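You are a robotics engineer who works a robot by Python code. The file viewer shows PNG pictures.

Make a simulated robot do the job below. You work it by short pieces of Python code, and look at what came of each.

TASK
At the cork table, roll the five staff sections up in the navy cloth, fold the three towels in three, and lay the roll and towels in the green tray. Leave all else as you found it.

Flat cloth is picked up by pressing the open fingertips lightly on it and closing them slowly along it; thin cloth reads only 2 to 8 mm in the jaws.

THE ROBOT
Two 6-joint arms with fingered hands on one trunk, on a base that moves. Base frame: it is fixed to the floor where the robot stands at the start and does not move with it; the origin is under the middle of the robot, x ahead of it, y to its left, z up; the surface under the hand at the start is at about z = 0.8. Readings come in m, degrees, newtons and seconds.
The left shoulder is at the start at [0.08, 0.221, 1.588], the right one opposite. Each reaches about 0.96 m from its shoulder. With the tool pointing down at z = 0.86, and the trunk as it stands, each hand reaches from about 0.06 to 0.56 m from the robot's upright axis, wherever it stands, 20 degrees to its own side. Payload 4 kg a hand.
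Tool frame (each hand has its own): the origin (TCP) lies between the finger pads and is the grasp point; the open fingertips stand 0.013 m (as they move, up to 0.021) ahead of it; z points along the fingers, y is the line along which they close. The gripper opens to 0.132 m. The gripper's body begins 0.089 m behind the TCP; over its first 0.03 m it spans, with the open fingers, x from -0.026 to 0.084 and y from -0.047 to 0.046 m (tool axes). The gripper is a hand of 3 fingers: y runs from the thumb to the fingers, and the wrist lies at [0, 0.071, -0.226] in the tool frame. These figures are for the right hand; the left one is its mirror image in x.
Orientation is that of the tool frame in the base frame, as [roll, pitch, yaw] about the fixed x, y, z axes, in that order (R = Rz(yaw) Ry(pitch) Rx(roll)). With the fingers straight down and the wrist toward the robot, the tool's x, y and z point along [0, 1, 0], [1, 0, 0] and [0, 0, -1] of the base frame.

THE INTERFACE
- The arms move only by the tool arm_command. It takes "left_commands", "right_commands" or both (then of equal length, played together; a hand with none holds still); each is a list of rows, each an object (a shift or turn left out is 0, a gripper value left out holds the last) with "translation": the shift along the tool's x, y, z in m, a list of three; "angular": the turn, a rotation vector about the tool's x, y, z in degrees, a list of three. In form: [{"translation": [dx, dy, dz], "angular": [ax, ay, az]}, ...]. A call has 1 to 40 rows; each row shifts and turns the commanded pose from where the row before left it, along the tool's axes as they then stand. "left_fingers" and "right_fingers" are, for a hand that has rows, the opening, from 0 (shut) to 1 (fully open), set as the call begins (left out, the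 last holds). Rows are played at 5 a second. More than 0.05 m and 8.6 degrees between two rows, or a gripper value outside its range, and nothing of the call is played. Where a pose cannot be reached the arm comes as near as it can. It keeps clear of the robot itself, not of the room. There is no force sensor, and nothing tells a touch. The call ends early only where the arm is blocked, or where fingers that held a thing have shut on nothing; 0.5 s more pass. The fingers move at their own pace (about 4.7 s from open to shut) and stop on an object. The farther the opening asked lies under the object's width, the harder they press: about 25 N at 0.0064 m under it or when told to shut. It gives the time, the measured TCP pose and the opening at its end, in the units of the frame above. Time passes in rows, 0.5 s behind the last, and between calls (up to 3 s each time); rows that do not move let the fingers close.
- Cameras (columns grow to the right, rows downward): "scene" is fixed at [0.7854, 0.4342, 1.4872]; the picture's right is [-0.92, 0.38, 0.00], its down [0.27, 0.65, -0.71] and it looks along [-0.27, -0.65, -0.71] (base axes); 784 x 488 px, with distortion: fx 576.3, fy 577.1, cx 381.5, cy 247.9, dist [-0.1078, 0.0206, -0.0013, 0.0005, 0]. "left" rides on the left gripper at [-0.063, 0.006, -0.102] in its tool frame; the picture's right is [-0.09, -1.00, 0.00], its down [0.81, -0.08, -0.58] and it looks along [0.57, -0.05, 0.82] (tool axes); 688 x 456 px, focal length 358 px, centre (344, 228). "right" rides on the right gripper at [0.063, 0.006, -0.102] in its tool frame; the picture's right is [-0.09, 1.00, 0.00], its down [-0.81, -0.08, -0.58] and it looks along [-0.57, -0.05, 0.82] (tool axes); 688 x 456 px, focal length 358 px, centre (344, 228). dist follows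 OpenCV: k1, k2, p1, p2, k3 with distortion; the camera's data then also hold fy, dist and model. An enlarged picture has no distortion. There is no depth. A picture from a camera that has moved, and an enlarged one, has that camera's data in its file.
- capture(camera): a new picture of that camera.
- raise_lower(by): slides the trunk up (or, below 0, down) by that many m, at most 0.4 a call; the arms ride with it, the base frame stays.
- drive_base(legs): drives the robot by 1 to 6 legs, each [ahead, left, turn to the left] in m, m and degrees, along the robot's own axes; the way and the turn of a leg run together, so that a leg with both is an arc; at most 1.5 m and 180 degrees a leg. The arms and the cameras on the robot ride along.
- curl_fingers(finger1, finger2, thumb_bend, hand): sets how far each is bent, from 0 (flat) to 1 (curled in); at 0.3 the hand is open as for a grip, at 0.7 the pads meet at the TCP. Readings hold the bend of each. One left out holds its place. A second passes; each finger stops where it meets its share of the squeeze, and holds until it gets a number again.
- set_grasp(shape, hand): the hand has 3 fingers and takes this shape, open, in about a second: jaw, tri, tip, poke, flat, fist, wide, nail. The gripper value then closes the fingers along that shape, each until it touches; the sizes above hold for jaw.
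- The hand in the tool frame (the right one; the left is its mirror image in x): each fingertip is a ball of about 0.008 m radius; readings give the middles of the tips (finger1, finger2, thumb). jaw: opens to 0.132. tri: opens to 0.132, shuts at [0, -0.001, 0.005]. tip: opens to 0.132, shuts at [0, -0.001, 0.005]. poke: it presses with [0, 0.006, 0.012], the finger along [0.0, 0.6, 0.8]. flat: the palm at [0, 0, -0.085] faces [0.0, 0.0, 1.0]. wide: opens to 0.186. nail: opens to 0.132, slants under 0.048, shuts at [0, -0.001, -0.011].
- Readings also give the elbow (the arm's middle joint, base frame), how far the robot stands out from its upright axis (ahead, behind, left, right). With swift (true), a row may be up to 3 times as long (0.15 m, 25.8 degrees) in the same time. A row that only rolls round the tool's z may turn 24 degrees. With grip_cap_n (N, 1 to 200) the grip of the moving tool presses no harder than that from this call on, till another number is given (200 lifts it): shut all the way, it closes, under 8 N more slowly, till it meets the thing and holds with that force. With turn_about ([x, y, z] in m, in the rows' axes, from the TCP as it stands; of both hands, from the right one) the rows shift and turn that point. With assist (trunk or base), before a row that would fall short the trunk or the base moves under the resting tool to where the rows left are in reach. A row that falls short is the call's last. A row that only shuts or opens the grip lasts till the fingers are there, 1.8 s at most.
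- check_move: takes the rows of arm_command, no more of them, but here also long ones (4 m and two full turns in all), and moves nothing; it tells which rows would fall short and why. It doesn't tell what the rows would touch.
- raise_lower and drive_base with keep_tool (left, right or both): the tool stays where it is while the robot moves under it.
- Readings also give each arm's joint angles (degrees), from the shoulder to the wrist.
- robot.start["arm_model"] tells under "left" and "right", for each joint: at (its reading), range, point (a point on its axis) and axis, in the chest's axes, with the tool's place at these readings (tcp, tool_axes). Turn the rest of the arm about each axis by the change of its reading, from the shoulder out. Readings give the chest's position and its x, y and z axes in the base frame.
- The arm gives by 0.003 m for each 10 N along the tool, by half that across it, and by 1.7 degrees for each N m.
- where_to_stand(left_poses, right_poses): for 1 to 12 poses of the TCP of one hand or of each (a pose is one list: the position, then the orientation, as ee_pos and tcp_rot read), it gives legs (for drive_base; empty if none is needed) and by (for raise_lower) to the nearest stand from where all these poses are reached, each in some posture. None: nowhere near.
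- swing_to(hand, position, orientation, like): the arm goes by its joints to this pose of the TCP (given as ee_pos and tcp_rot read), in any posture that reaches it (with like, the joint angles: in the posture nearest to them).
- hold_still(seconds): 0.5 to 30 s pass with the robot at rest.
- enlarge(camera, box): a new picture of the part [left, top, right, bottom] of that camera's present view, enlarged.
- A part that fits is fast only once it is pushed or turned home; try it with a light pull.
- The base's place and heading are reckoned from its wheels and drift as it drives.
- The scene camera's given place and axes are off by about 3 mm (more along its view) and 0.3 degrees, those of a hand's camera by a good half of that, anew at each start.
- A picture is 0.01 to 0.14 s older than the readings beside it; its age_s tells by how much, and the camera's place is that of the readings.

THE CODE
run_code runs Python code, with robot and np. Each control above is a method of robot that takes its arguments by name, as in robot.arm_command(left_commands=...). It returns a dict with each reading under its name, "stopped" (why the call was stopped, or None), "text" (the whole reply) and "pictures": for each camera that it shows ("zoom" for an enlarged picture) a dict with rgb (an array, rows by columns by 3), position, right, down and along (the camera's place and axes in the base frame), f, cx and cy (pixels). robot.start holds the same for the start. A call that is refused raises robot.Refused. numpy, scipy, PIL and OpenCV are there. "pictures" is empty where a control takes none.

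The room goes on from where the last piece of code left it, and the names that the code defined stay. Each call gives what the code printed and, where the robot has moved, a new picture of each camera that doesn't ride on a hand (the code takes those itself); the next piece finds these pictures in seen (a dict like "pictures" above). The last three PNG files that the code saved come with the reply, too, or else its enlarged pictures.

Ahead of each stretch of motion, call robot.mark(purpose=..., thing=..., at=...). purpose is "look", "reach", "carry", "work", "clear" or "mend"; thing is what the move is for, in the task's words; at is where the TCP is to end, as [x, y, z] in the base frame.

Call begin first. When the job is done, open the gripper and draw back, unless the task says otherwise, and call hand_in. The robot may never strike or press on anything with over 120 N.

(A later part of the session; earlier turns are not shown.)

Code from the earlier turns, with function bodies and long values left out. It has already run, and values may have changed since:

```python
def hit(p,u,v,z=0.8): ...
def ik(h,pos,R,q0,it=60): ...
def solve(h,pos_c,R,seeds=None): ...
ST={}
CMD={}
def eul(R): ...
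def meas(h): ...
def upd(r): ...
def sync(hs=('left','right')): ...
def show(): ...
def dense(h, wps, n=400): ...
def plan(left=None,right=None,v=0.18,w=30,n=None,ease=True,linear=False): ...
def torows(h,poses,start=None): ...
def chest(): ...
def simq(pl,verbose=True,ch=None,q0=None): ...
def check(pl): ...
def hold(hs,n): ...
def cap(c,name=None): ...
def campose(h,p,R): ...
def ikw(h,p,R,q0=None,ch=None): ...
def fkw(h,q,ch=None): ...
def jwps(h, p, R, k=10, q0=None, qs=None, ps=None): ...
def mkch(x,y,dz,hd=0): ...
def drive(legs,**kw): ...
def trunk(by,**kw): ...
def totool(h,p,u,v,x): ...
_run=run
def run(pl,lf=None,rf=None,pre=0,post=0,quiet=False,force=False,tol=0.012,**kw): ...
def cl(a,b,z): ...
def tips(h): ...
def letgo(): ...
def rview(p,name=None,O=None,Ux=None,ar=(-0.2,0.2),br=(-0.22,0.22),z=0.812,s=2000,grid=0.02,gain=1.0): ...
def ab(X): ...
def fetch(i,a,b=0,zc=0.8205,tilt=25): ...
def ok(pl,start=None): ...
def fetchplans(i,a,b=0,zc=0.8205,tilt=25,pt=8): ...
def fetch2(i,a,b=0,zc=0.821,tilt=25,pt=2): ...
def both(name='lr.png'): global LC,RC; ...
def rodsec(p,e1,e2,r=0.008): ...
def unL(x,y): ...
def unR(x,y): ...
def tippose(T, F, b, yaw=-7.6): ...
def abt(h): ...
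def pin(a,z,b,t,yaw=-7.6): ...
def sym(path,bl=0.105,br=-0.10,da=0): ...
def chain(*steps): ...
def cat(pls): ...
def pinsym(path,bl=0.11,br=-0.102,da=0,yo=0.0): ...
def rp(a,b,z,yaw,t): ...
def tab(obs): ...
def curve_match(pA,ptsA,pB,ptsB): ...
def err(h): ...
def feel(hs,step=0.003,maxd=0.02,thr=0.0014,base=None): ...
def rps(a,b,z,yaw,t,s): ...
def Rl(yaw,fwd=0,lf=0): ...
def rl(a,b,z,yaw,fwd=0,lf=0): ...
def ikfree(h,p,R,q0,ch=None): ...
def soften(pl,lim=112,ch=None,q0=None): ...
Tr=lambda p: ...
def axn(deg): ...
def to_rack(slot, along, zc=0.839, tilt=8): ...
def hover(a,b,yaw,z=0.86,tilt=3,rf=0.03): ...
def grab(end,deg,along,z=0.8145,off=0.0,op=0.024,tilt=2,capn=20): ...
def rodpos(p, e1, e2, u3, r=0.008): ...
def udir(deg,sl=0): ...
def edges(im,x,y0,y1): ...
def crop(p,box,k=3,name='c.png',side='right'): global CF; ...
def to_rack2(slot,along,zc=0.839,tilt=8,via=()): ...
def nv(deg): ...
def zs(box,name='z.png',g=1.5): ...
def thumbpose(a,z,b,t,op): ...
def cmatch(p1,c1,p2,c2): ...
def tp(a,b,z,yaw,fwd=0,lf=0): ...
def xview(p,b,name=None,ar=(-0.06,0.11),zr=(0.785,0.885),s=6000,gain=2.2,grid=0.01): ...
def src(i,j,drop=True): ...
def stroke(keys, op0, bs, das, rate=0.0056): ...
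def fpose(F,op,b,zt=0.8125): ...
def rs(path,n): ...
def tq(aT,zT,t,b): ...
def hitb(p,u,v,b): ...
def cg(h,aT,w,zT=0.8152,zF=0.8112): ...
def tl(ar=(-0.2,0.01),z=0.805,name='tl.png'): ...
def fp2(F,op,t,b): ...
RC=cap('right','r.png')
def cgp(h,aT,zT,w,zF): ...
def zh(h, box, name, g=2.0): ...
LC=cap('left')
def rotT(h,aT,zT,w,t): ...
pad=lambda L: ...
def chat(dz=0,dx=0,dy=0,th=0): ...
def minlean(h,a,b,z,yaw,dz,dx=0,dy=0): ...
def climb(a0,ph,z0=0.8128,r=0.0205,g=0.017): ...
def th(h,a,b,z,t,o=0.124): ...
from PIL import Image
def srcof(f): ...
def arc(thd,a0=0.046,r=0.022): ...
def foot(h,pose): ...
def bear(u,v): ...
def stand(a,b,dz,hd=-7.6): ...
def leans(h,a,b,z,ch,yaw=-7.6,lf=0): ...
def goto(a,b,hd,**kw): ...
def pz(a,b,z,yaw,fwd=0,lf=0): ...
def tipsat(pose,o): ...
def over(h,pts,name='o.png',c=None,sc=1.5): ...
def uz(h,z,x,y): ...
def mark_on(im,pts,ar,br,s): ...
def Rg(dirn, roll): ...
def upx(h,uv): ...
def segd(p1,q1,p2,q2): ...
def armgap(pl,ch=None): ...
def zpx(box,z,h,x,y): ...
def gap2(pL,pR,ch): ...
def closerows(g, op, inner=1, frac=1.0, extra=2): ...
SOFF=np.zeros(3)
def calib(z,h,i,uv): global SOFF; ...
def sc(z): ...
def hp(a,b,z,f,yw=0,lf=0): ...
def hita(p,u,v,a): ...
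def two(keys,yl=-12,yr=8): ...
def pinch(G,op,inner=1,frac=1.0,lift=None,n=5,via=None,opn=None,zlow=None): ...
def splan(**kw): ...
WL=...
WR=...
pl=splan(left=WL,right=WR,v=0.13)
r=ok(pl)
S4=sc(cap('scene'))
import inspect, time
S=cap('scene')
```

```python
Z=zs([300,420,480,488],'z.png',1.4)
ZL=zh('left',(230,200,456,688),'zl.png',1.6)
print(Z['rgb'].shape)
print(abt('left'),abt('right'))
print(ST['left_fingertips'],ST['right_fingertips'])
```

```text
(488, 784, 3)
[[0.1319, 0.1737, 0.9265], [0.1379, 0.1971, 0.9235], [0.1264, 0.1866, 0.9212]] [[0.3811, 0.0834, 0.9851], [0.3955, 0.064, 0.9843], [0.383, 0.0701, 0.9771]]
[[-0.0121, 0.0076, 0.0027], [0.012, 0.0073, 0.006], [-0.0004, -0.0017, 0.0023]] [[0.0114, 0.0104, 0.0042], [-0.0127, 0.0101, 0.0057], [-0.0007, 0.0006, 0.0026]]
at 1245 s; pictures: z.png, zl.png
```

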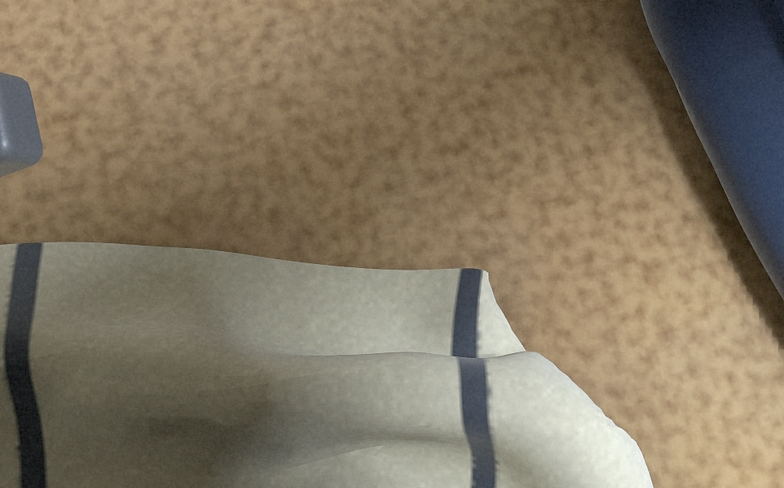

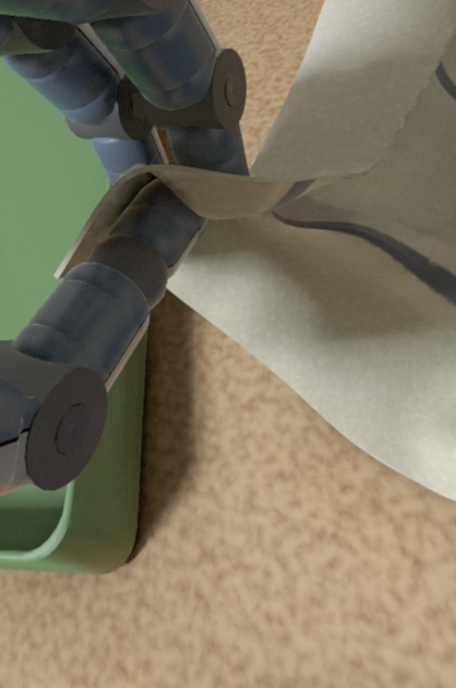

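```python
print([ (j['at'],j['range']) for j in robot.start['arm_model']['left']['joints']] if isinstance(robot.start['arm_model']['left'],dict) and 'joints' in robot.start['arm_model']['left'] else robot.start['arm_model']['left'])
def tq(h,pose):
    q,e=ikw(h,pose[0],pose[1],None,chest());return np.round(q).tolist(),round(e,4)
for z in (1.2,1.12,1.0,0.9,0.83):
    for fwd,lf in((0,-30),(0,-60),(25,-40),(25,-60),(45,-45)):
        b=0.02 if z>1.1 else 0.2
        print(z,fwd,lf,tq('left',tp(0.125,b,z,82.4,fwd,lf)))
for z,b in((1.12,0.02),(1.0,0.12),(0.9,0.2)):
    for yw in (34,50):
        print('R',z,yw,tq('right',hp(0.42,b,z,64,yw)))
```

```text
{'at': [-22.81, 53.96, 0.0, 21.12, 15.54, -112.0, 23.83], 'range': [[-107.0, 107.0], [-66.0, 124.0], [0.0, 0.0], [2.0, 147.0], [-164.0, 164.0], [-115.0, 115.0], [-172.0, 172.0]], 'point': [[0.0748, 0.2232, 0.1037], [0.0751, 0.223, 0.0001], [0.1592, 0.1877, -0.0658], [0.3758, 0.0966, -0.1888], [0.4645, 0.0593, -0.2533], [0.6718, -0.0279, -0.3124], [0.627, -0.028, -0.3662]], 'axis': [[-0.0031, 0.0014, 1.0], [-0.3876, -0.9218, 0.0001], [0.0, 0.0, 0.0], [-0.3876, -0.9218, 0.0001], [-0.8915, 0.3749, 0.2543], [-0.3107, -0.9145, 0.2592], [0.6396, 0.0006, 0.7687]], 'slides': [False, False, False, False, False, False, False], 'tcp': [0.602, -0.0281, -0.5383], 'tool_axes': [[0.0, 1.0, -0.0008], [1.0, 0.0, 0.0042], [0.0042, -0.0008, -1.0]]}
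1.2 0 -30 ([11.0, -2.0, 0.0, 126.0, 78.0, -110.0, 120.0], np.float64(0.0))
1.2 0 -60 ([20.0, -5.0, 0.0, 110.0, 105.0, -107.0, 109.0], np.float64(0.0))
1.2 25 -40 ([18.0, -13.0, 0.0, 128.0, 87.0, -106.0, 89.0], np.float64(0.0))
1.2 25 -60 ([22.0, -9.0, 0.0, 113.0, 106.0, -112.0, 84.0], np.float64(0.0))
1.2 45 -45 ([22.0, -18.0, 0.0, 125.0, 92.0, -108.0, 62.0], np.float64(0.0001))
1.12 0 -30 ([11.0, -7.0, 0.0, 117.0, 74.0, -106.0, 106.0], np.float64(0.0001))
1.12 0 -60 ([20.0, -6.0, 0.0, 97.0, 101.0, -110.0, 95.0], np.float64(0.0))
1.12 25 -40 ([18.0, -15.0, 0.0, 117.0, 83.0, -105.0, 74.0], np.float64(0.0001))
1.12 25 -60 ([22.0, -9.0, 0.0, 99.0, 100.0, -115.0, 70.0], np.float64(0.0034))
1.12 45 -45 ([22.0, -19.0, 0.0, 113.0, 88.0, -108.0, 48.0], np.float64(0.0))
1.0 0 -30 ([37.0, 4.0, 0.0, 86.0, 65.0, -115.0, 75.0], np.float64(0.0595))
1.0 0 -60 ([44.0, 18.0, 0.0, 47.0, 79.0, -115.0, 64.0], np.float64(0.1245))
1.0 25 -40 ([46.0, 1.0, 0.0, 81.0, 71.0, -115.0, 47.0], np.float64(0.0913))
1.0 25 -60 ([48.0, 15.0, 0.0, 50.0, 73.0, -115.0, 37.0], np.float64(0.1703))
1.0 45 -45 ([51.0, 2.0, 0.0, 74.0, 70.0, -115.0, 21.0], np.float64(0.125))
0.9 0 -30 ([37.0, 8.0, 0.0, 62.0, 56.0, -114.0, 56.0], np.float64(0.0))
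0.9 0 -60 ([44.0, 32.0, 0.0, 8.0, 61.0, -115.0, 34.0], np.float64(0.0745))
0.9 25 -40 ([45.0, 9.0, 0.0, 53.0, 59.0, -115.0, 25.0], np.float64(0.0299))
0.9 25 -60 ([46.0, 33.0, 0.0, 3.0, 51.0, -114.0, 2.0], np.float64(0.0875))
0.9 45 -45 ([49.0, 14.0, 0.0, 37.0, 55.0, -115.0, -6.0], np.float64(0.0395))
0.83 0 -30 ([37.0, 19.0, 0.0, 32.0, 50.0, -103.0, 40.0], np.float64(0.0001))
0.83 0 -60 ([43.0, 32.0, 0.0, 2.0, 53.0, -110.0, 25.0], np.float64(0.0861))
0.83 25 -40 ([45.0, 30.0, 0.0, 2.0, 49.0, -102.0, -2.0], np.float64(0.0181))
0.83 25 -60 ([46.0, 31.0, 0.0, 2.0, 45.0, -110.0, -4.0], np.float64(0.0896))
0.83 45 -45 ([49.0, 28.0, 0.0, 2.0, 45.0, -108.0, -25.0], np.float64(0.051))
R 1.12 34 ([-26.0, 23.0, 0.0, 79.0, 4.0, -78.0, -8.0], np.float64(0.0001))
R 1.12 50 ([-21.0, 25.0, 0.0, 75.0, 12.0, -80.0, -29.0], np.float64(0.0))
R 1.0 34 ([-35.0, 38.0, 0.0, 34.0, -0.0, -48.0, 1.0], np.float64(0.0))
R 1.0 50 ([-30.0, 42.0, 0.0, 27.0, 11.0, -46.0, -26.0], np.float64(0.0))
R 0.9 34 ([-41.0, 40.0, 0.0, 22.0, -2.0, -38.0, 8.0], np.float64(0.0903))
R 0.9 50 ([-36.0, 40.0, 0.0, 22.0, 5.0, -39.0, -16.0], np.float64(0.0926))
at 1245 s; pictures: none, as the robot has not moved
```

```python
L1=[tp(0.14,0.09,1.03,27,28,-8),tp(0.155,-0.05,1.115,72,15,-25)]
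R1=[hp(0.415,0.04,1.05,64,40),hp(0.445,-0.015,1.115,64,45)]
pl=splan(left=L1,right=R1)
simq(pl);print(ok(pl),armgap(pl))
print(np.round([np.linalg.norm(a[0]-b[0]) for a,b in zip(pl['left'],pl['right'])],3))
```

```text
left n 20 maxerr 0.0001@19 qmin [  -5.  -18.    0.  104.   -1. -112.  -23.] qmax [ 14.  -8.   0. 120.  64. -91.  89.] maxstep 7.0 end elbow/wrist [[0.31, 0.32, 1.2], [0.63, 0.25, 1.29]]
right n 20 maxerr 0.0002@6 qmin [-32.  24.   0.  52.   1. -78. -27.] qmax [-18.  26.   0.  73.  11. -53.  -2.] maxstep 2.0 end elbow/wrist [[0.46, -0.08, 1.26], [0.8, -0.02, 1.28]]
OK 0.197
[0.285 0.284 0.283 0.282 0.281 0.28  0.28  0.28  0.28  0.28  0.28  0.281 0.281 0.282 0.283 0.285 0.286 0.288 0.289 0.29 ]
at 1245 s; pictures: scene
```

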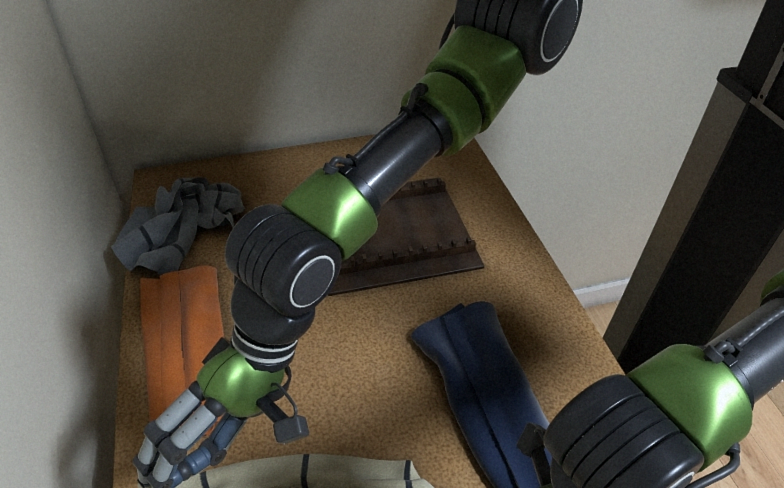

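```python
robot.mark(purpose='work',thing='white towel',at=pl['left'][-1][0].round(3).tolist())
run(pl)
Z=zs([120,260,520,488],'z.png',1.4);both('lr.png')
```

```text
t 1250.2 stopped None base [0.2173, 0.1099, -7.5] chest z 1.5807
  left [0.645 0.092 1.12 ] [-157.8, 19.1, 162.4] w 0.0 q [-4.1, -8.6, 0.0, 119.9, 64.2, -95.9, 89.3] err [-0.3  1.   0.3]
  right [0.934 0.084 1.118] [116.2, 0.0, 127.1] w 0.0 q [-18.4, 25.5, 0.0, 74.7, 10.5, -78.8, -26.4] err [-0.6  1.1  0.7]
at 1251 s; pictures: scene, z.png, lr.png
```

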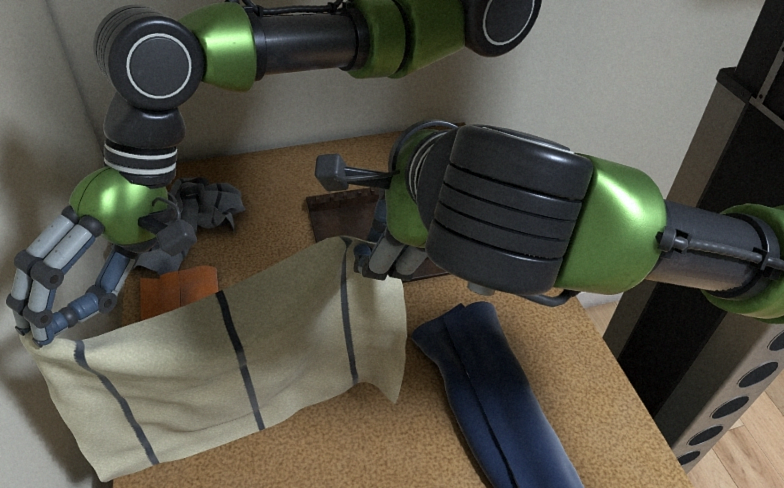

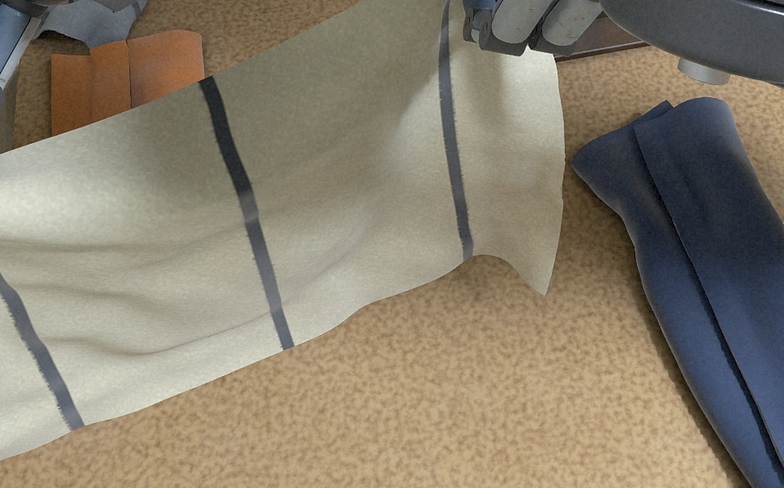

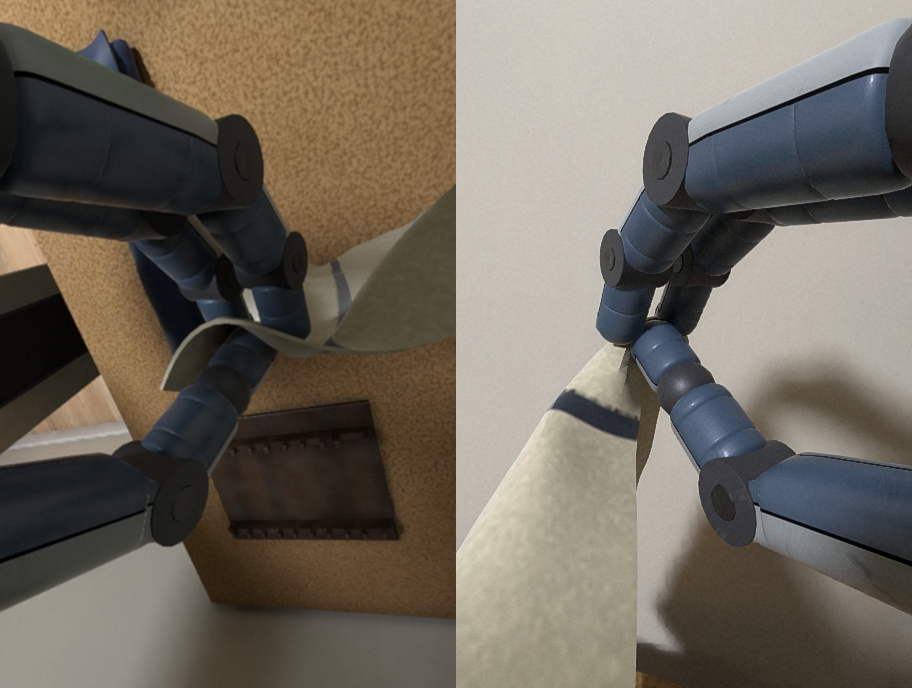

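```python
Zs=sc(Z)
for uv in[(546,296),(468,260),(288,349),(80,428)]:
    print(uv,[ab(hit(Zs,*uv,z)).round(3).tolist() for z in(0.82,0.84,0.86)])
print(abt('left'),abt('right'),SOFF)
print(tab([(Zs,468,260),(LC,*unL(335,260))]))
```

```text
(546, 296) [[0.125, -0.039, 0.82], [0.129, -0.028, 0.84], [0.132, -0.017, 0.86]]
(468, 260) [[0.17, -0.08, 0.82], [0.172, -0.067, 0.84], [0.174, -0.055, 0.86]]
(288, 349) [[0.299, -0.045, 0.82], [0.297, -0.034, 0.84], [0.296, -0.023, 0.86]]
(80, 428) [[0.43, -0.026, 0.82], [0.424, -0.015, 0.84], [0.419, -0.005, 0.86]]
[[0.1676, -0.0427, 1.1181], [0.1452, -0.0424, 1.1084], [0.1546, -0.0497, 1.1174]] [[0.438, -0.0035, 1.1241], [0.4568, -0.0195, 1.1244], [0.4434, -0.0159, 1.1173]] [-0.003  0.012  0.   ]
(array([ 0.173, -0.078,  0.824]), np.float64(0.0027))
at 1251 s; pictures: none, as the robot has not moved
```

```python
La=[tp(0.15,0.165,1.11,76,15,8)]
Ra=[hp(0.44,0.195,1.11,64,50)]
Lb=[tp(0.148,0.10,1.045,78,10,12),tp(0.146,-0.005,0.95,80,5,15),tp(0.145,-0.075,0.868,82,3,20),tp(0.145,-0.122,0.82,82,0,22)]
Rb=[hp(0.435,0.135,1.045,60,48),hp(0.415,0.06,0.975,54,44),hp(0.39,0.03,0.95,50,40),hp(0.36,0.02,0.94,46,36)]
pa,pb=chain(dict(left=La,right=Ra,v=0.16),dict(left=Lb,right=Rb,v=0.13))
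pl=soften(cat([pa,pb]))
simq(pl);print(len(pa['left']),ok(pl),armgap(pl))
print(np.round([np.linalg.norm(a[0]-b[0]) for a,b in zip(pl['left'],pl['right'])],3))
def camgap(pl):
    o=[]
    for (p,R),(p2,R2) in zip(pl['left'],pl['right']):
        A=[p+R@np.array(t) for t in([-0.063,0.006,-0.102],[0,0,-0.12],[0,0,-0.05],[0,0.07,-0.226],[0,0,-0.18])]
        B=[p2+R2@np.array(t) for t in([0.063,0.006,-0.102],[0,0,-0.12],[0,0,-0.05],[0,0.07,-0.226],[0,0,-0.18])]
        o.append(min(np.linalg.norm(a-b) for a in A for b in B))
    return np.round(o,3)
print(camgap(pl))
```

```text
left n 29 maxerr 0.0002@28 qmin [ -39.  -10.    0.   50.   16. -112.   83.] qmax [ 13.  16.   0. 129.  63. -56. 121.] maxstep 8.0 end elbow/wrist [[0.42, 0.22, 1.23], [0.62, -0.0, 1.06]]
right n 29 maxerr 0.0002@10 qmin [-35.  26.   0.  33.   1. -78. -27.] qmax [-19.  48.   0.  73.  11. -58.  -7.] maxstep 7.0 end elbow/wrist [[0.45, -0.04, 1.26], [0.76, 0.08, 1.15]]
9 OK 0.105
[0.29  0.29  0.29  0.29  0.29  0.29  0.29  0.29  0.29  0.29  0.29  0.289 0.288 0.287 0.285 0.284 0.282 0.279 0.277 0.275 0.274 0.274 0.274 0.274 0.276 0.277
 0.279 0.281 0.281]
[0.159 0.16  0.161 0.162 0.162 0.163 0.163 0.164 0.165 0.163 0.16  0.158 0.154 0.151 0.145 0.138 0.131 0.125 0.118 0.112 0.109 0.11  0.114 0.121 0.131 0.145
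 0.139 0.137 0.137]
at 1253 s; pictures: scene
```

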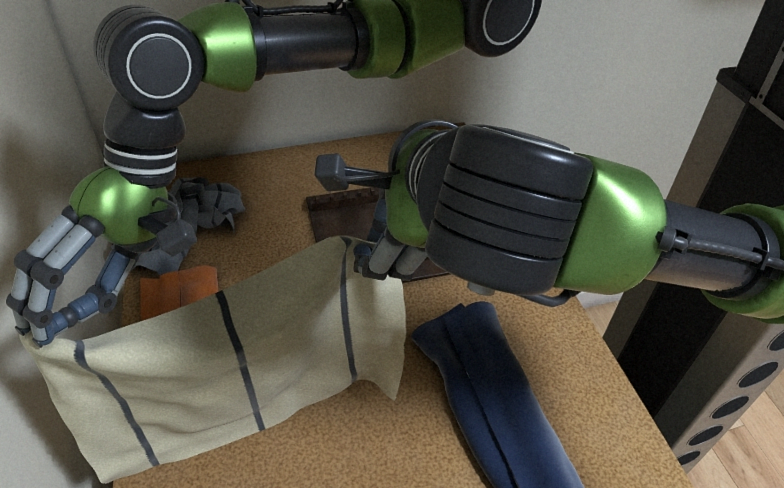

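```python
Lb=[tp(0.148,0.10,1.045,78,15,10),tp(0.146,-0.005,0.95,80,14,10),tp(0.145,-0.075,0.868,82,12,12),tp(0.145,-0.122,0.82,82,10,14)]
for Rb in ([hp(0.435,0.135,1.045,64,50),hp(0.415,0.055,0.98,62,52),hp(0.395,0.015,0.955,60,54),hp(0.38,-0.005,0.945,60,56)],
           [hp(0.435,0.135,1.045,64,50),hp(0.42,0.05,0.98,64,58),hp(0.40,0.005,0.955,64,64),hp(0.385,-0.015,0.945,64,68)]):
    pa,pb=chain(dict(left=La,right=Ra,v=0.16),dict(left=Lb,right=Rb,v=0.13))
    pl=soften(cat([pa,pb]))
    simq(pl);print(len(pa['left']),ok(pl),armgap(pl),camgap(pl).min())
    print(np.round([np.linalg.norm(a[0]-b[0]) for a,b in zip(pl['left'],pl['right'])],3)[-12:])
```

```text
left n 29 maxerr 0.0001@8 qmin [ -39.  -14.    0.   63.   19. -112.   83.] qmax [ 13.   6.   0. 129.  63. -47. 116.] maxstep 6.0 end elbow/wrist [[0.38, 0.26, 1.21], [0.59, 0.04, 1.06]]
right n 29 maxerr 0.0002@20 qmin [-35.  26.   0.  34.   7. -78. -43.] qmax [-19.  48.   0.  73.  14. -53. -17.] maxstep 7.0 end elbow/wrist [[0.46, -0.08, 1.26], [0.77, -0.02, 1.12]]
9 OK 0.154 0.129
[0.279 0.277 0.275 0.274 0.274 0.274 0.275 0.277 0.279 0.283 0.286 0.288]
left n 29 maxerr 0.0001@8 qmin [ -39.  -14.    0.   63.   19. -112.   83.] qmax [ 13.   6.   0. 129.  63. -47. 116.] maxstep 6.0 end elbow/wrist [[0.38, 0.26, 1.21], [0.59, 0.04, 1.06]]
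right n 29 maxerr 0.0002@24 qmin [-35.  26.   0.  30.   7. -78. -67.] qmax [-14.  48.   0.  73.  24. -50. -17.] maxstep 7.0 end elbow/wrist [[0.5, -0.09, 1.29], [0.79, -0.06, 1.11]]
9 OK 0.187 0.126
[0.282 0.281 0.279 0.278 0.277 0.277 0.277 0.278 0.281 0.284 0.287 0.288]
at 1253 s; pictures: scene
```

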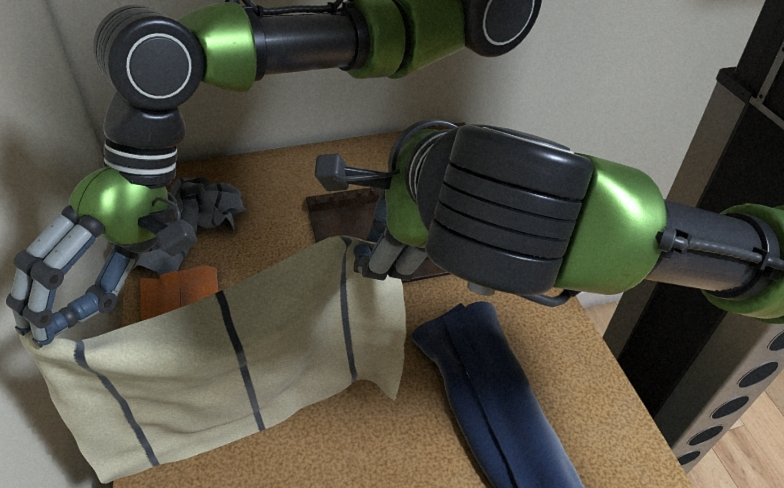

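```python
Rb=[hp(0.435,0.135,1.045,64,50),hp(0.415,0.058,0.98,62,52),hp(0.395,0.02,0.955,60,54),hp(0.375,0.005,0.942,60,56)]
pa,pb=chain(dict(left=La,right=Ra,v=0.16),dict(left=Lb,right=Rb,v=0.13))
pl=soften(cat([pa,pb]))
print(ok(pl),armgap(pl))
robot.mark(purpose='work',thing='white towel',at=pl['left'][-1][0].round(3).tolist())
run(pl)
both('lr.png')
```

```text
OK 0.147
t 1259.1 stopped None base [0.2173, 0.1099, -7.5] chest z 1.5807
  left [0.625 0.019 0.825] [165.9, 10.0, 172.0] w 0.0 q [-39.4, 5.5, 0.0, 64.5, 19.0, -47.5, 116.4] err [-0.6  0.9  0.2]
  right [0.869 0.112 0.945] [119.9, 0.0, 138.4] w 0.0 q [-20.5, 24.8, 0.0, 48.2, 13.7, -57.1, -41.4] err [-0.1  1.   0.1]
at 1259 s; pictures: scene, lr.png
```

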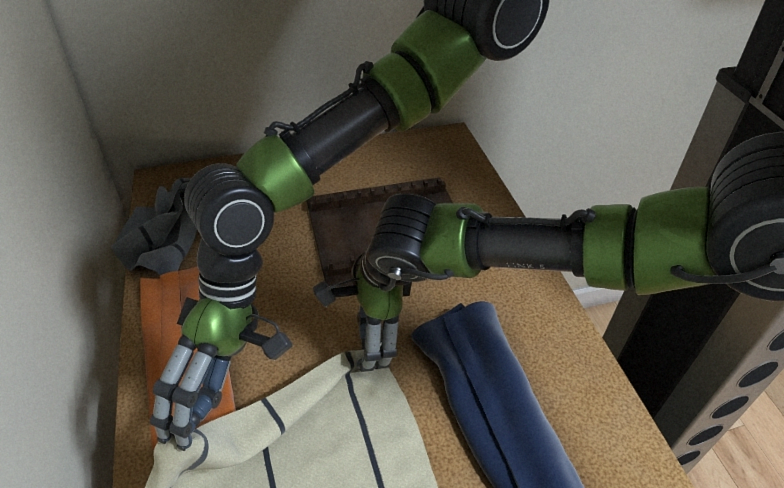

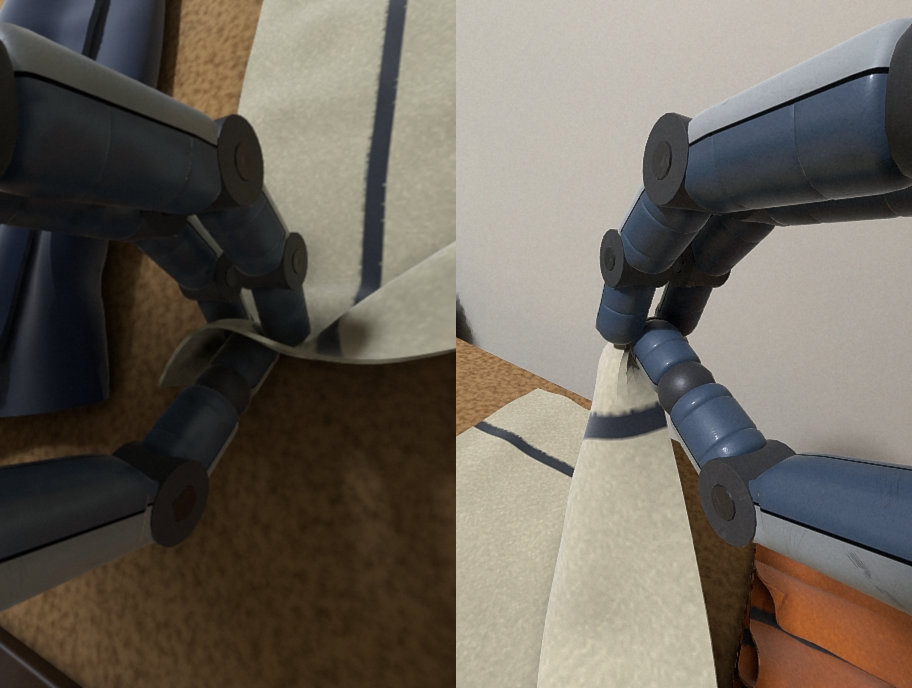

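```python
pA=plan(left=[tp(0.145,-0.137,0.82,82,10,14)],n=6)
print(ok(pA))
sv=dict(CMD);CMD['left']=pA['left'][-1]
pB=plan(left=[tp(0.135,-0.135,0.875,70,10,6),tp(0.115,-0.0,0.915,30,8,0),hp(0.105,0.135,0.885,4,0)],
        right=[hp(0.375,0.003,0.94,60,56),hp(0.36,-0.025,0.90,52,52),hp(0.345,-0.04,0.865,46,48)],v=0.2,w=38)
CMD.update(sv)
pl=cat([pA,pB]);simq(pl);print(ok(pl),armgap(pl),camgap(pl).min())
```

```text
OK
left n 22 maxerr 0.0256@19 qmin [ -41.   -5.    0.   61.   -0. -115.    0.] qmax [ -0.   8.   0.  92.  33. -46. 118.] maxstep 10.0 end elbow/wrist [[0.34, 0.32, 1.2], [0.68, 0.27, 1.12]]
right n 22 maxerr 0.0001@19 qmin [-21.  26.   0.  34.   3. -58. -42.] qmax [-20.  28.   0.  47.  14. -56. -28.] maxstep 2.0 end elbow/wrist [[0.47, -0.07, 1.27], [0.75, -0.0, 1.08]]
left hand would fall short: row 19, 20, 21 (row 19: joint 5 at its end (1 is at the shoulder); short by 0.025 m and 7.0 degrees; no clear posture reaches the last pose from here; it does with the base -0.071 m ahead and 0.071 to the left; it does with the tool 0.119 0.114
at 1259 s; pictures: scene
```

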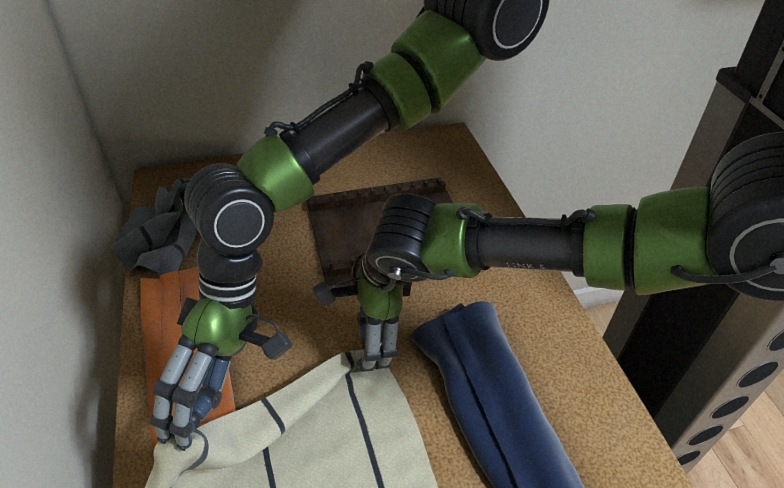

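```python
for z in (0.808,0.83,0.86,0.885): print(z,leans('left',0.125,0.15,z,chest()),leans('right',0.135,-0.10,z,chest()))
sv=dict(CMD);CMD['left']=pA['left'][-1]
pB=soften(plan(left=[tp(0.135,-0.125,0.865,72,12,4),tp(0.115,-0.0,0.885,35,12,-2),hp(0.105,0.135,0.862,10,0)],
        right=[hp(0.375,0.005,0.942,60,56),hp(0.365,-0.015,0.91,55,54),hp(0.345,-0.04,0.865,46,48)],v=0.2,w=38))
CMD.update(sv)
pl=cat([pA,pB]);simq(pl);print(ok(pl),armgap(pl),camgap(pl).min())
```

```text
0.808 (-12, 80) (0, 84)
0.83 (-16, 84) (-8, 88)
0.86 (4, 88) (-12, 88)
0.885 (12, 88) (0, 88)
left n 22 maxerr 0.0002@21 qmin [ -41.   -7.    0.   61.   -0. -110.    0.] qmax [ -0.   8.   0.  89.  35. -46. 118.] maxstep 10.0 end elbow/wrist [[0.33, 0.32, 1.2], [0.65, 0.28, 1.1]]
right n 22 maxerr 0.0002@19 qmin [-21.  26.   0.  34.   3. -57. -42.] qmax [-20.  28.   0.  47.  14. -56. -28.] maxstep 2.0 end elbow/wrist [[0.47, -0.07, 1.27], [0.75, -0.0, 1.08]]
OK 0.135 0.122
at 1259 s; pictures: scene
```

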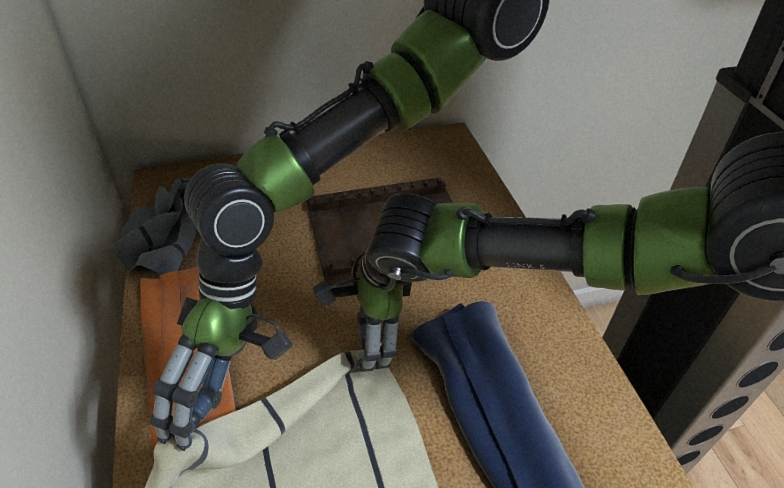

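```python
robot.mark(purpose='reach',thing='white towel',at=pl['left'][-1][0].round(3).tolist())
run(pl,lf=0.034/0.132)
both('lr.png')
```

```text
t 1264.8 stopped None base [0.2173, 0.1099, -7.5] chest z 1.5807
  left [0.619 0.281 0.867] [170.1, 0.2, 82.3] w 0.1319 q [0.6, -6.1, 0.0, 85.2, -0.2, -109.1, -0.8] err [-1.3  1.9 -0.3]
  right [0.833 0.072 0.869] [134.0, 0.1, 130.5] w 0.0 q [-21.6, 27.1, 0.0, 36.4, 3.0, -58.0, -27.9] err [-0.   1.1  0.5]
at 1265 s; pictures: scene, lr.png
```

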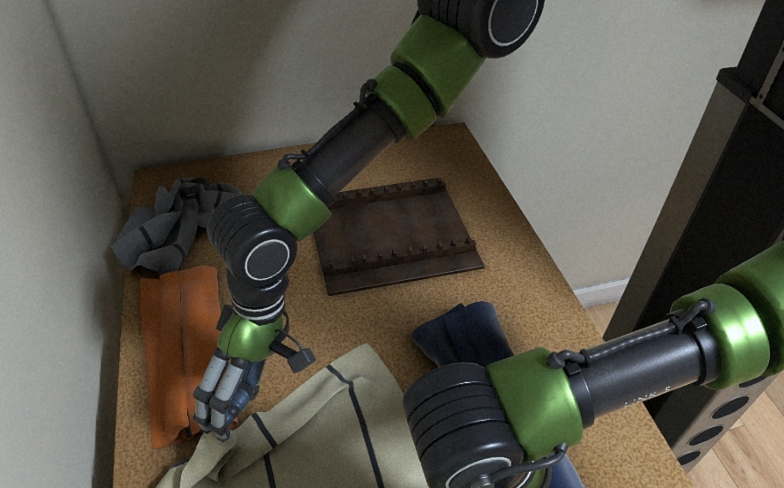

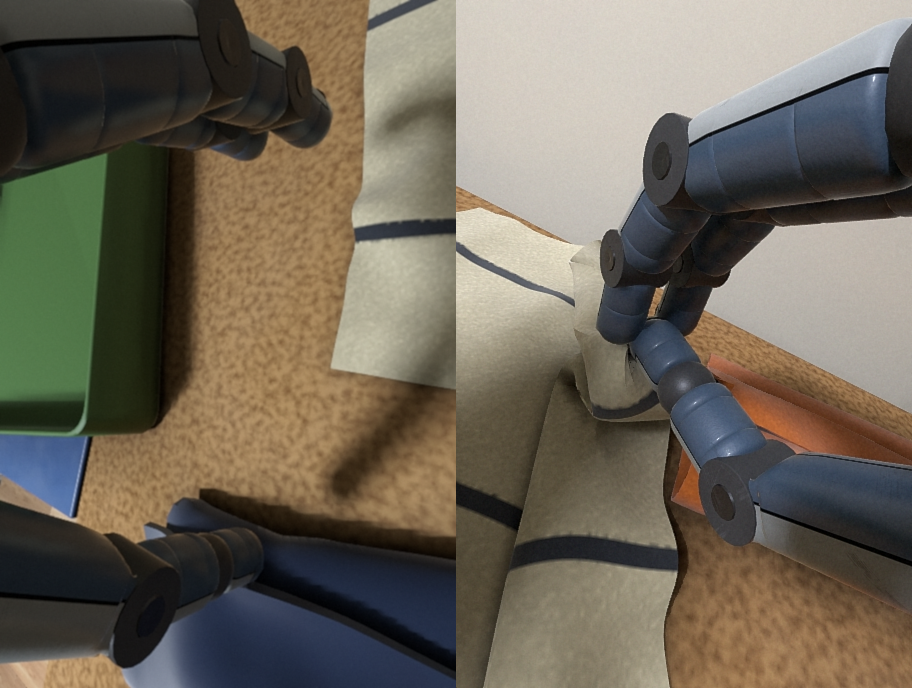

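```python
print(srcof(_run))
for xy in[(331,368),(455,388),(355,235),(366,30)]: print(xy,ab(hit(LC,*unL(*xy),0.802)).round(4))
Z=zs([280,300,460,420],'z.png',1.5)
print(abt('left'),abt('right'))
```

```text
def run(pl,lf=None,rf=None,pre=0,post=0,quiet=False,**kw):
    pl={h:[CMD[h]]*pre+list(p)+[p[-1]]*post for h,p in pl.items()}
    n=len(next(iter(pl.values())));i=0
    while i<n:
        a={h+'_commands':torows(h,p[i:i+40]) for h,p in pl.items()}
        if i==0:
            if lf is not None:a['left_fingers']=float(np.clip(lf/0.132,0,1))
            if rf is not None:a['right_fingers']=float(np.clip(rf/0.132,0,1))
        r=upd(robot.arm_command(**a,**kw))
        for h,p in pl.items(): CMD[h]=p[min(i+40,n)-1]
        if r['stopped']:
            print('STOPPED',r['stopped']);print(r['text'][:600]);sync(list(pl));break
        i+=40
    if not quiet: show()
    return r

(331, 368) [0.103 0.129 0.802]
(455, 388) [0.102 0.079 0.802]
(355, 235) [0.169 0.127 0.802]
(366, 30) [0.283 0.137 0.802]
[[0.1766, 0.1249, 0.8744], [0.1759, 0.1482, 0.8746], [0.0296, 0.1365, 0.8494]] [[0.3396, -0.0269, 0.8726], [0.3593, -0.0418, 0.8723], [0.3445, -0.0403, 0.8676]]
at 1265 s; pictures: z.png
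```

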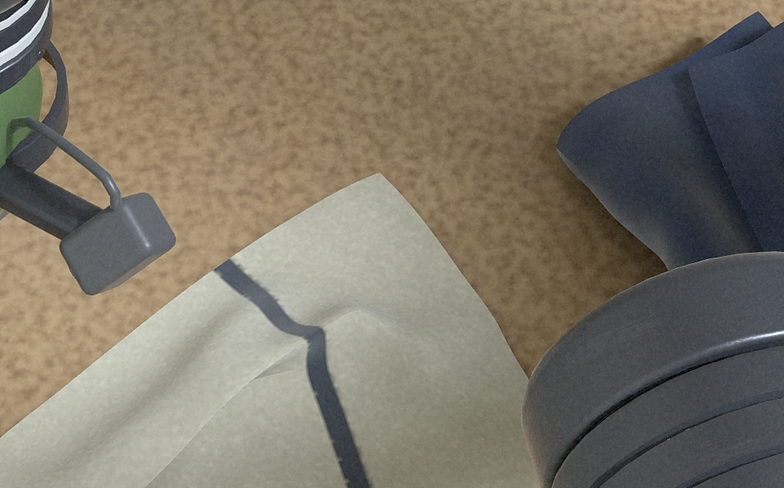

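```python
Zs=sc(Z)
for uv in[(380,173),(440,250),(500,335),(225,266),(100,360)]: print(uv,ab(hit(Zs,*uv,0.802)).round(4))
pA=plan(right=[hp(0.345,-0.05,0.868,46,48)],n=4)
sv=dict(CMD);CMD['right']=pA['right'][-1]
pB=soften(plan(right=[hp(0.31,-0.10,0.90,36,38),hp(0.19,-0.135,0.885,14,10),hp(0.135,-0.125,0.845,3,-8)],
               left=[hp(0.107,0.13,0.862,10,0),hp(0.11,0.115,0.855,6,0),hp(0.112,0.10,0.84,2,0)],v=0.18,w=36))
CMD.update(sv)
pl=cat([pA,pB]);simq(pl);print(ok(pl),armgap(pl),camgap(pl).min(),len(pl['left']))
```

```text
(380, 173) [ 0.137 -0.158  0.802]
(440, 250) [ 0.124 -0.12   0.802]
(500, 335) [ 0.113 -0.082  0.802]
(225, 266) [ 0.199 -0.133  0.802]
(100, 360) [ 0.247 -0.107  0.802]
left n 17 maxerr 0.0002@13 qmin [  -6.   -5.    0.   70.   -0. -112.    0.] qmax [  -0.    3.    0.   84.    4. -109.    6.] maxstep 3.0 end elbow/wrist [[0.38, 0.31, 1.21], [0.69, 0.24, 1.07]]
right n 17 maxerr 0.0001@0 qmin [ -24.   10.    0.   34.   -1. -107.  -30.] qmax [-19.  28.   0.  71.  19. -57.  31.] maxstep 11.0 end elbow/wrist [[0.37, -0.09, 1.22], [0.67, 0.0, 1.08]]
OK 0.225 0.104 17
at 1265 s; pictures: scene
```

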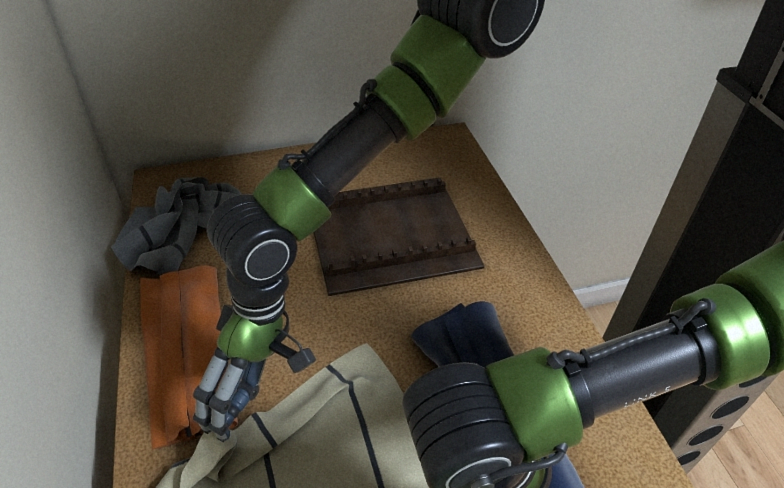

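```python
sv=dict(CMD);CMD['right']=pA['right'][-1]
pB=soften(plan(right=[hp(0.31,-0.10,0.90,36,40),hp(0.19,-0.135,0.88,14,22),hp(0.137,-0.131,0.835,2,14)],
               left=[hp(0.107,0.13,0.862,10,0),hp(0.11,0.118,0.855,6,0),hp(0.112,0.104,0.835,2,0)],v=0.17,w=32))
CMD.update(sv)
pl=cat([pA,pB]);print(ok(pl),armgap(pl),camgap(pl).min(),len(pl['left']))
robot.mark(purpose='reach',thing='white towel',at=pl['right'][-1][0].round(3).tolist())
run(pl,lf=0.033,rf=0.033)
both('lr.png')
```

```text
OK 0.221 0.111 16
t 1268.5 stopped None base [0.2173, 0.1099, -7.5] chest z 1.5807
  left [0.623 0.249 0.84 ] [177.9, 0.3, 82.4] w 0.0315 q [-4.3, 2.1, 0.0, 70.5, 3.0, -110.2, 4.3] err [-1.6  1.4 -0.2]
  right [0.617 0.013 0.841] [177.9, -0.2, 96.5] w 0.0336 q [-26.3, 14.1, 0.0, 55.2, 7.9, -106.2, 11.8] err [-0.5  1.5  0.8]
at 1269 s; pictures: scene, lr.png
```

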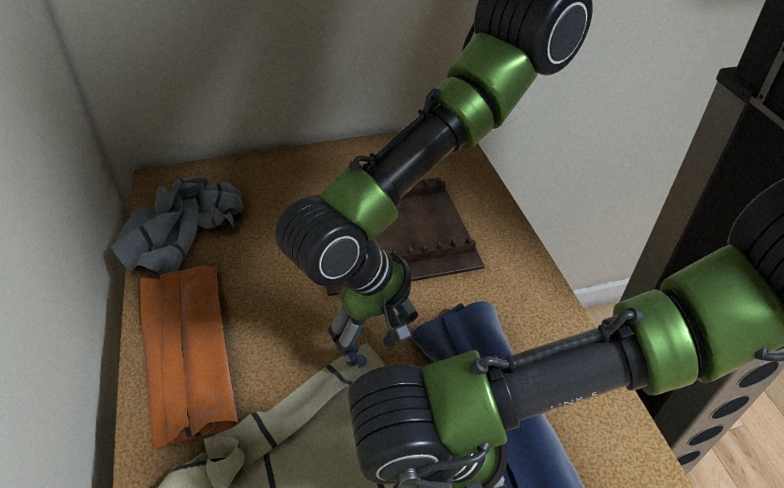

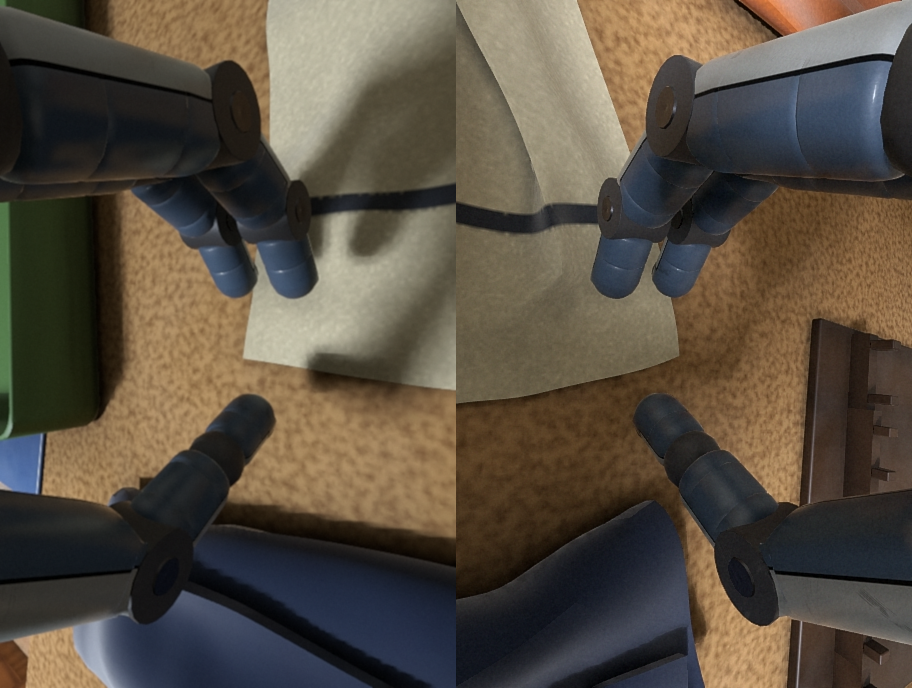

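```python
for xy in[(244,358),(330,376),(455,389),(255,280)]: print('L',xy,ab(hit(LC,*unL(*xy),0.802)).round(4))
for xy in[(679,356),(600,380),(457,401),(672,300)]: print('R',xy,ab(hit(RC,*unR(*xy),0.802)).round(4))
G=dict(left=hp(0.1125,0.103,0.8078,1,0),right=hp(0.134,-0.134,0.8078,1,14))
over('left',tipsat(G['left'],0.033),'ol.png');over('right',tipsat(G['right'],0.033),'or.png')
```

```text
L (244, 358) [0.102 0.13  0.802]
L (330, 376) [0.1   0.089 0.802]
L (455, 389) [0.102 0.047 0.802]
L (255, 280) [0.139 0.128 0.802]
R (679, 356) [ 0.137 -0.163  0.802]
R (600, 380) [ 0.121 -0.125  0.802]
R (457, 401) [ 0.11  -0.077  0.802]
R (672, 300) [ 0.162 -0.156  0.802]
at 1269 s; pictures: ol.png, or.png
```

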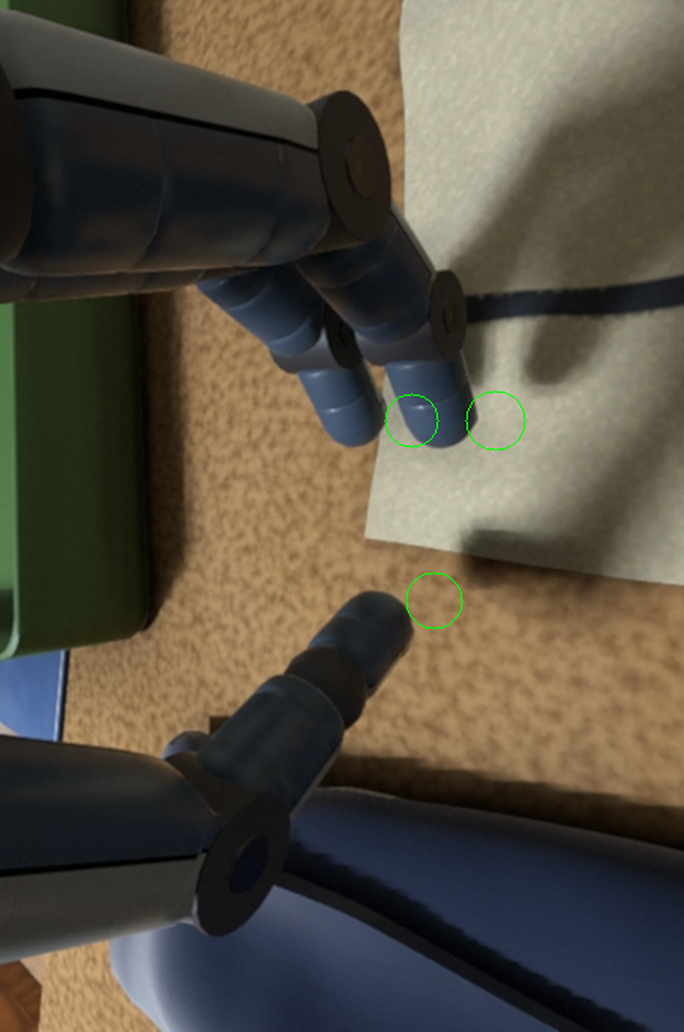

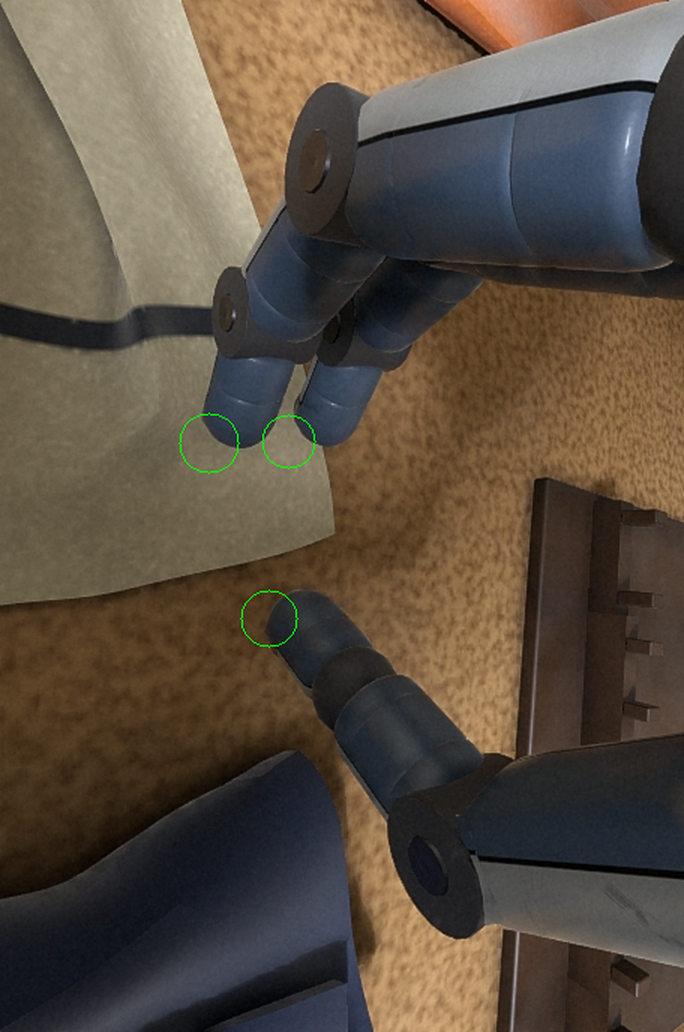

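```python
G=dict(left=hp(0.112,0.103,0.8078,1,0),right=hp(0.1345,-0.134,0.8078,1,14))
robot.mark(purpose='reach',thing='white towel',at=G['left'][0].round(3).tolist())
pinch(G,0.033,inner=0,n=4,zlow=0.8115)
both('lr.png')
```

```text
left [[0.136, 0.0916, 0.8096], [0.1342, 0.1156, 0.81], [0.0844, 0.1037, 0.8102]] [-0.001  0.001  0.002]
right [[0.1552, -0.1144, 0.8097], [0.1612, -0.1387, 0.8108], [0.1095, -0.1389, 0.8102]] [-0.001  0.001  0.002]
t 1275.5 stopped None base [0.2172, 0.1099, -7.5] chest z 1.5807
  left [0.623 0.248 0.852] [177.3, 0.0, 82.4] w 0.0 q [-4.7, 0.9, 0.0, 74.2, 3.0, -112.2, 4.8] err [-1.1  1.3 -0.4]
  right [0.615 0.009 0.853] [178.9, 0.1, 96.5] w 0.0 q [-26.0, 13.2, 0.0, 58.5, 7.8, -109.7, 12.1] err [-0.3  0.9  0.1]
left [[-0.0114, 0.0024, 0.0047], [0.012, 0.0032, 0.0049], [0.0003, -0.0046, 0.0044]]
right [[0.0116, 0.0019, 0.0045], [-0.0113, 0.0005, 0.0038], [0.0006, -0.0038, 0.003]]
at 1276 s; pictures: scene, lr.png
```

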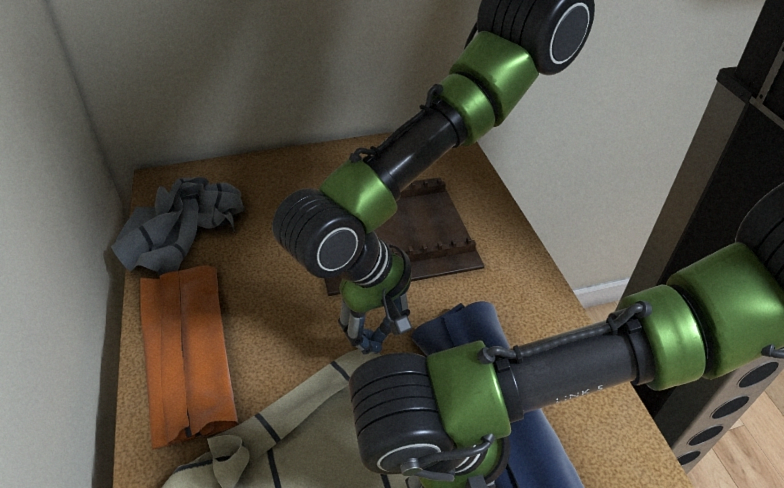

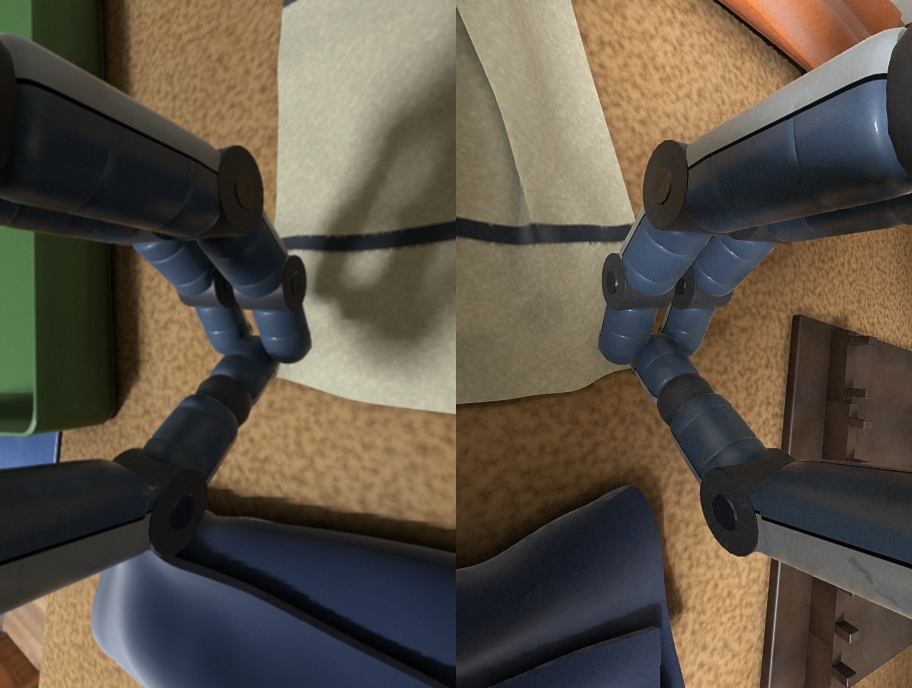

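```python
for xy in[(280,377),(350,400),(455,413),(277,240),(330,240),(455,230)]: print('L',xy,ab(hit(LC,*unL(*xy),0.802)).round(4))
for xy in[(630,371),(560,392),(457,403),(625,231),(540,236)]: print('R',xy,ab(hit(RC,*unR(*xy),0.802)).round(4))
ZL=zh('left',(200,220,456,450),'zl.png',1.6);ZR=zh('right',(456,220,712,450),'zr.png',1.6)
```

```text
L (280, 377) [0.096 0.116 0.802]
L (350, 400) [0.091 0.083 0.802]
L (455, 413) [0.093 0.046 0.802]
L (277, 240) [0.162 0.125 0.802]
L (330, 240) [0.16  0.099 0.802]
L (455, 230) [0.16  0.052 0.802]
R (630, 371) [ 0.124 -0.148  0.802]
R (560, 392) [ 0.112 -0.117  0.802]
R (457, 403) [ 0.105 -0.081  0.802]
R (625, 231) [ 0.189 -0.136  0.802]
R (540, 236) [ 0.174 -0.1    0.802]
at 1278 s; pictures: zl.png, zr.png
```

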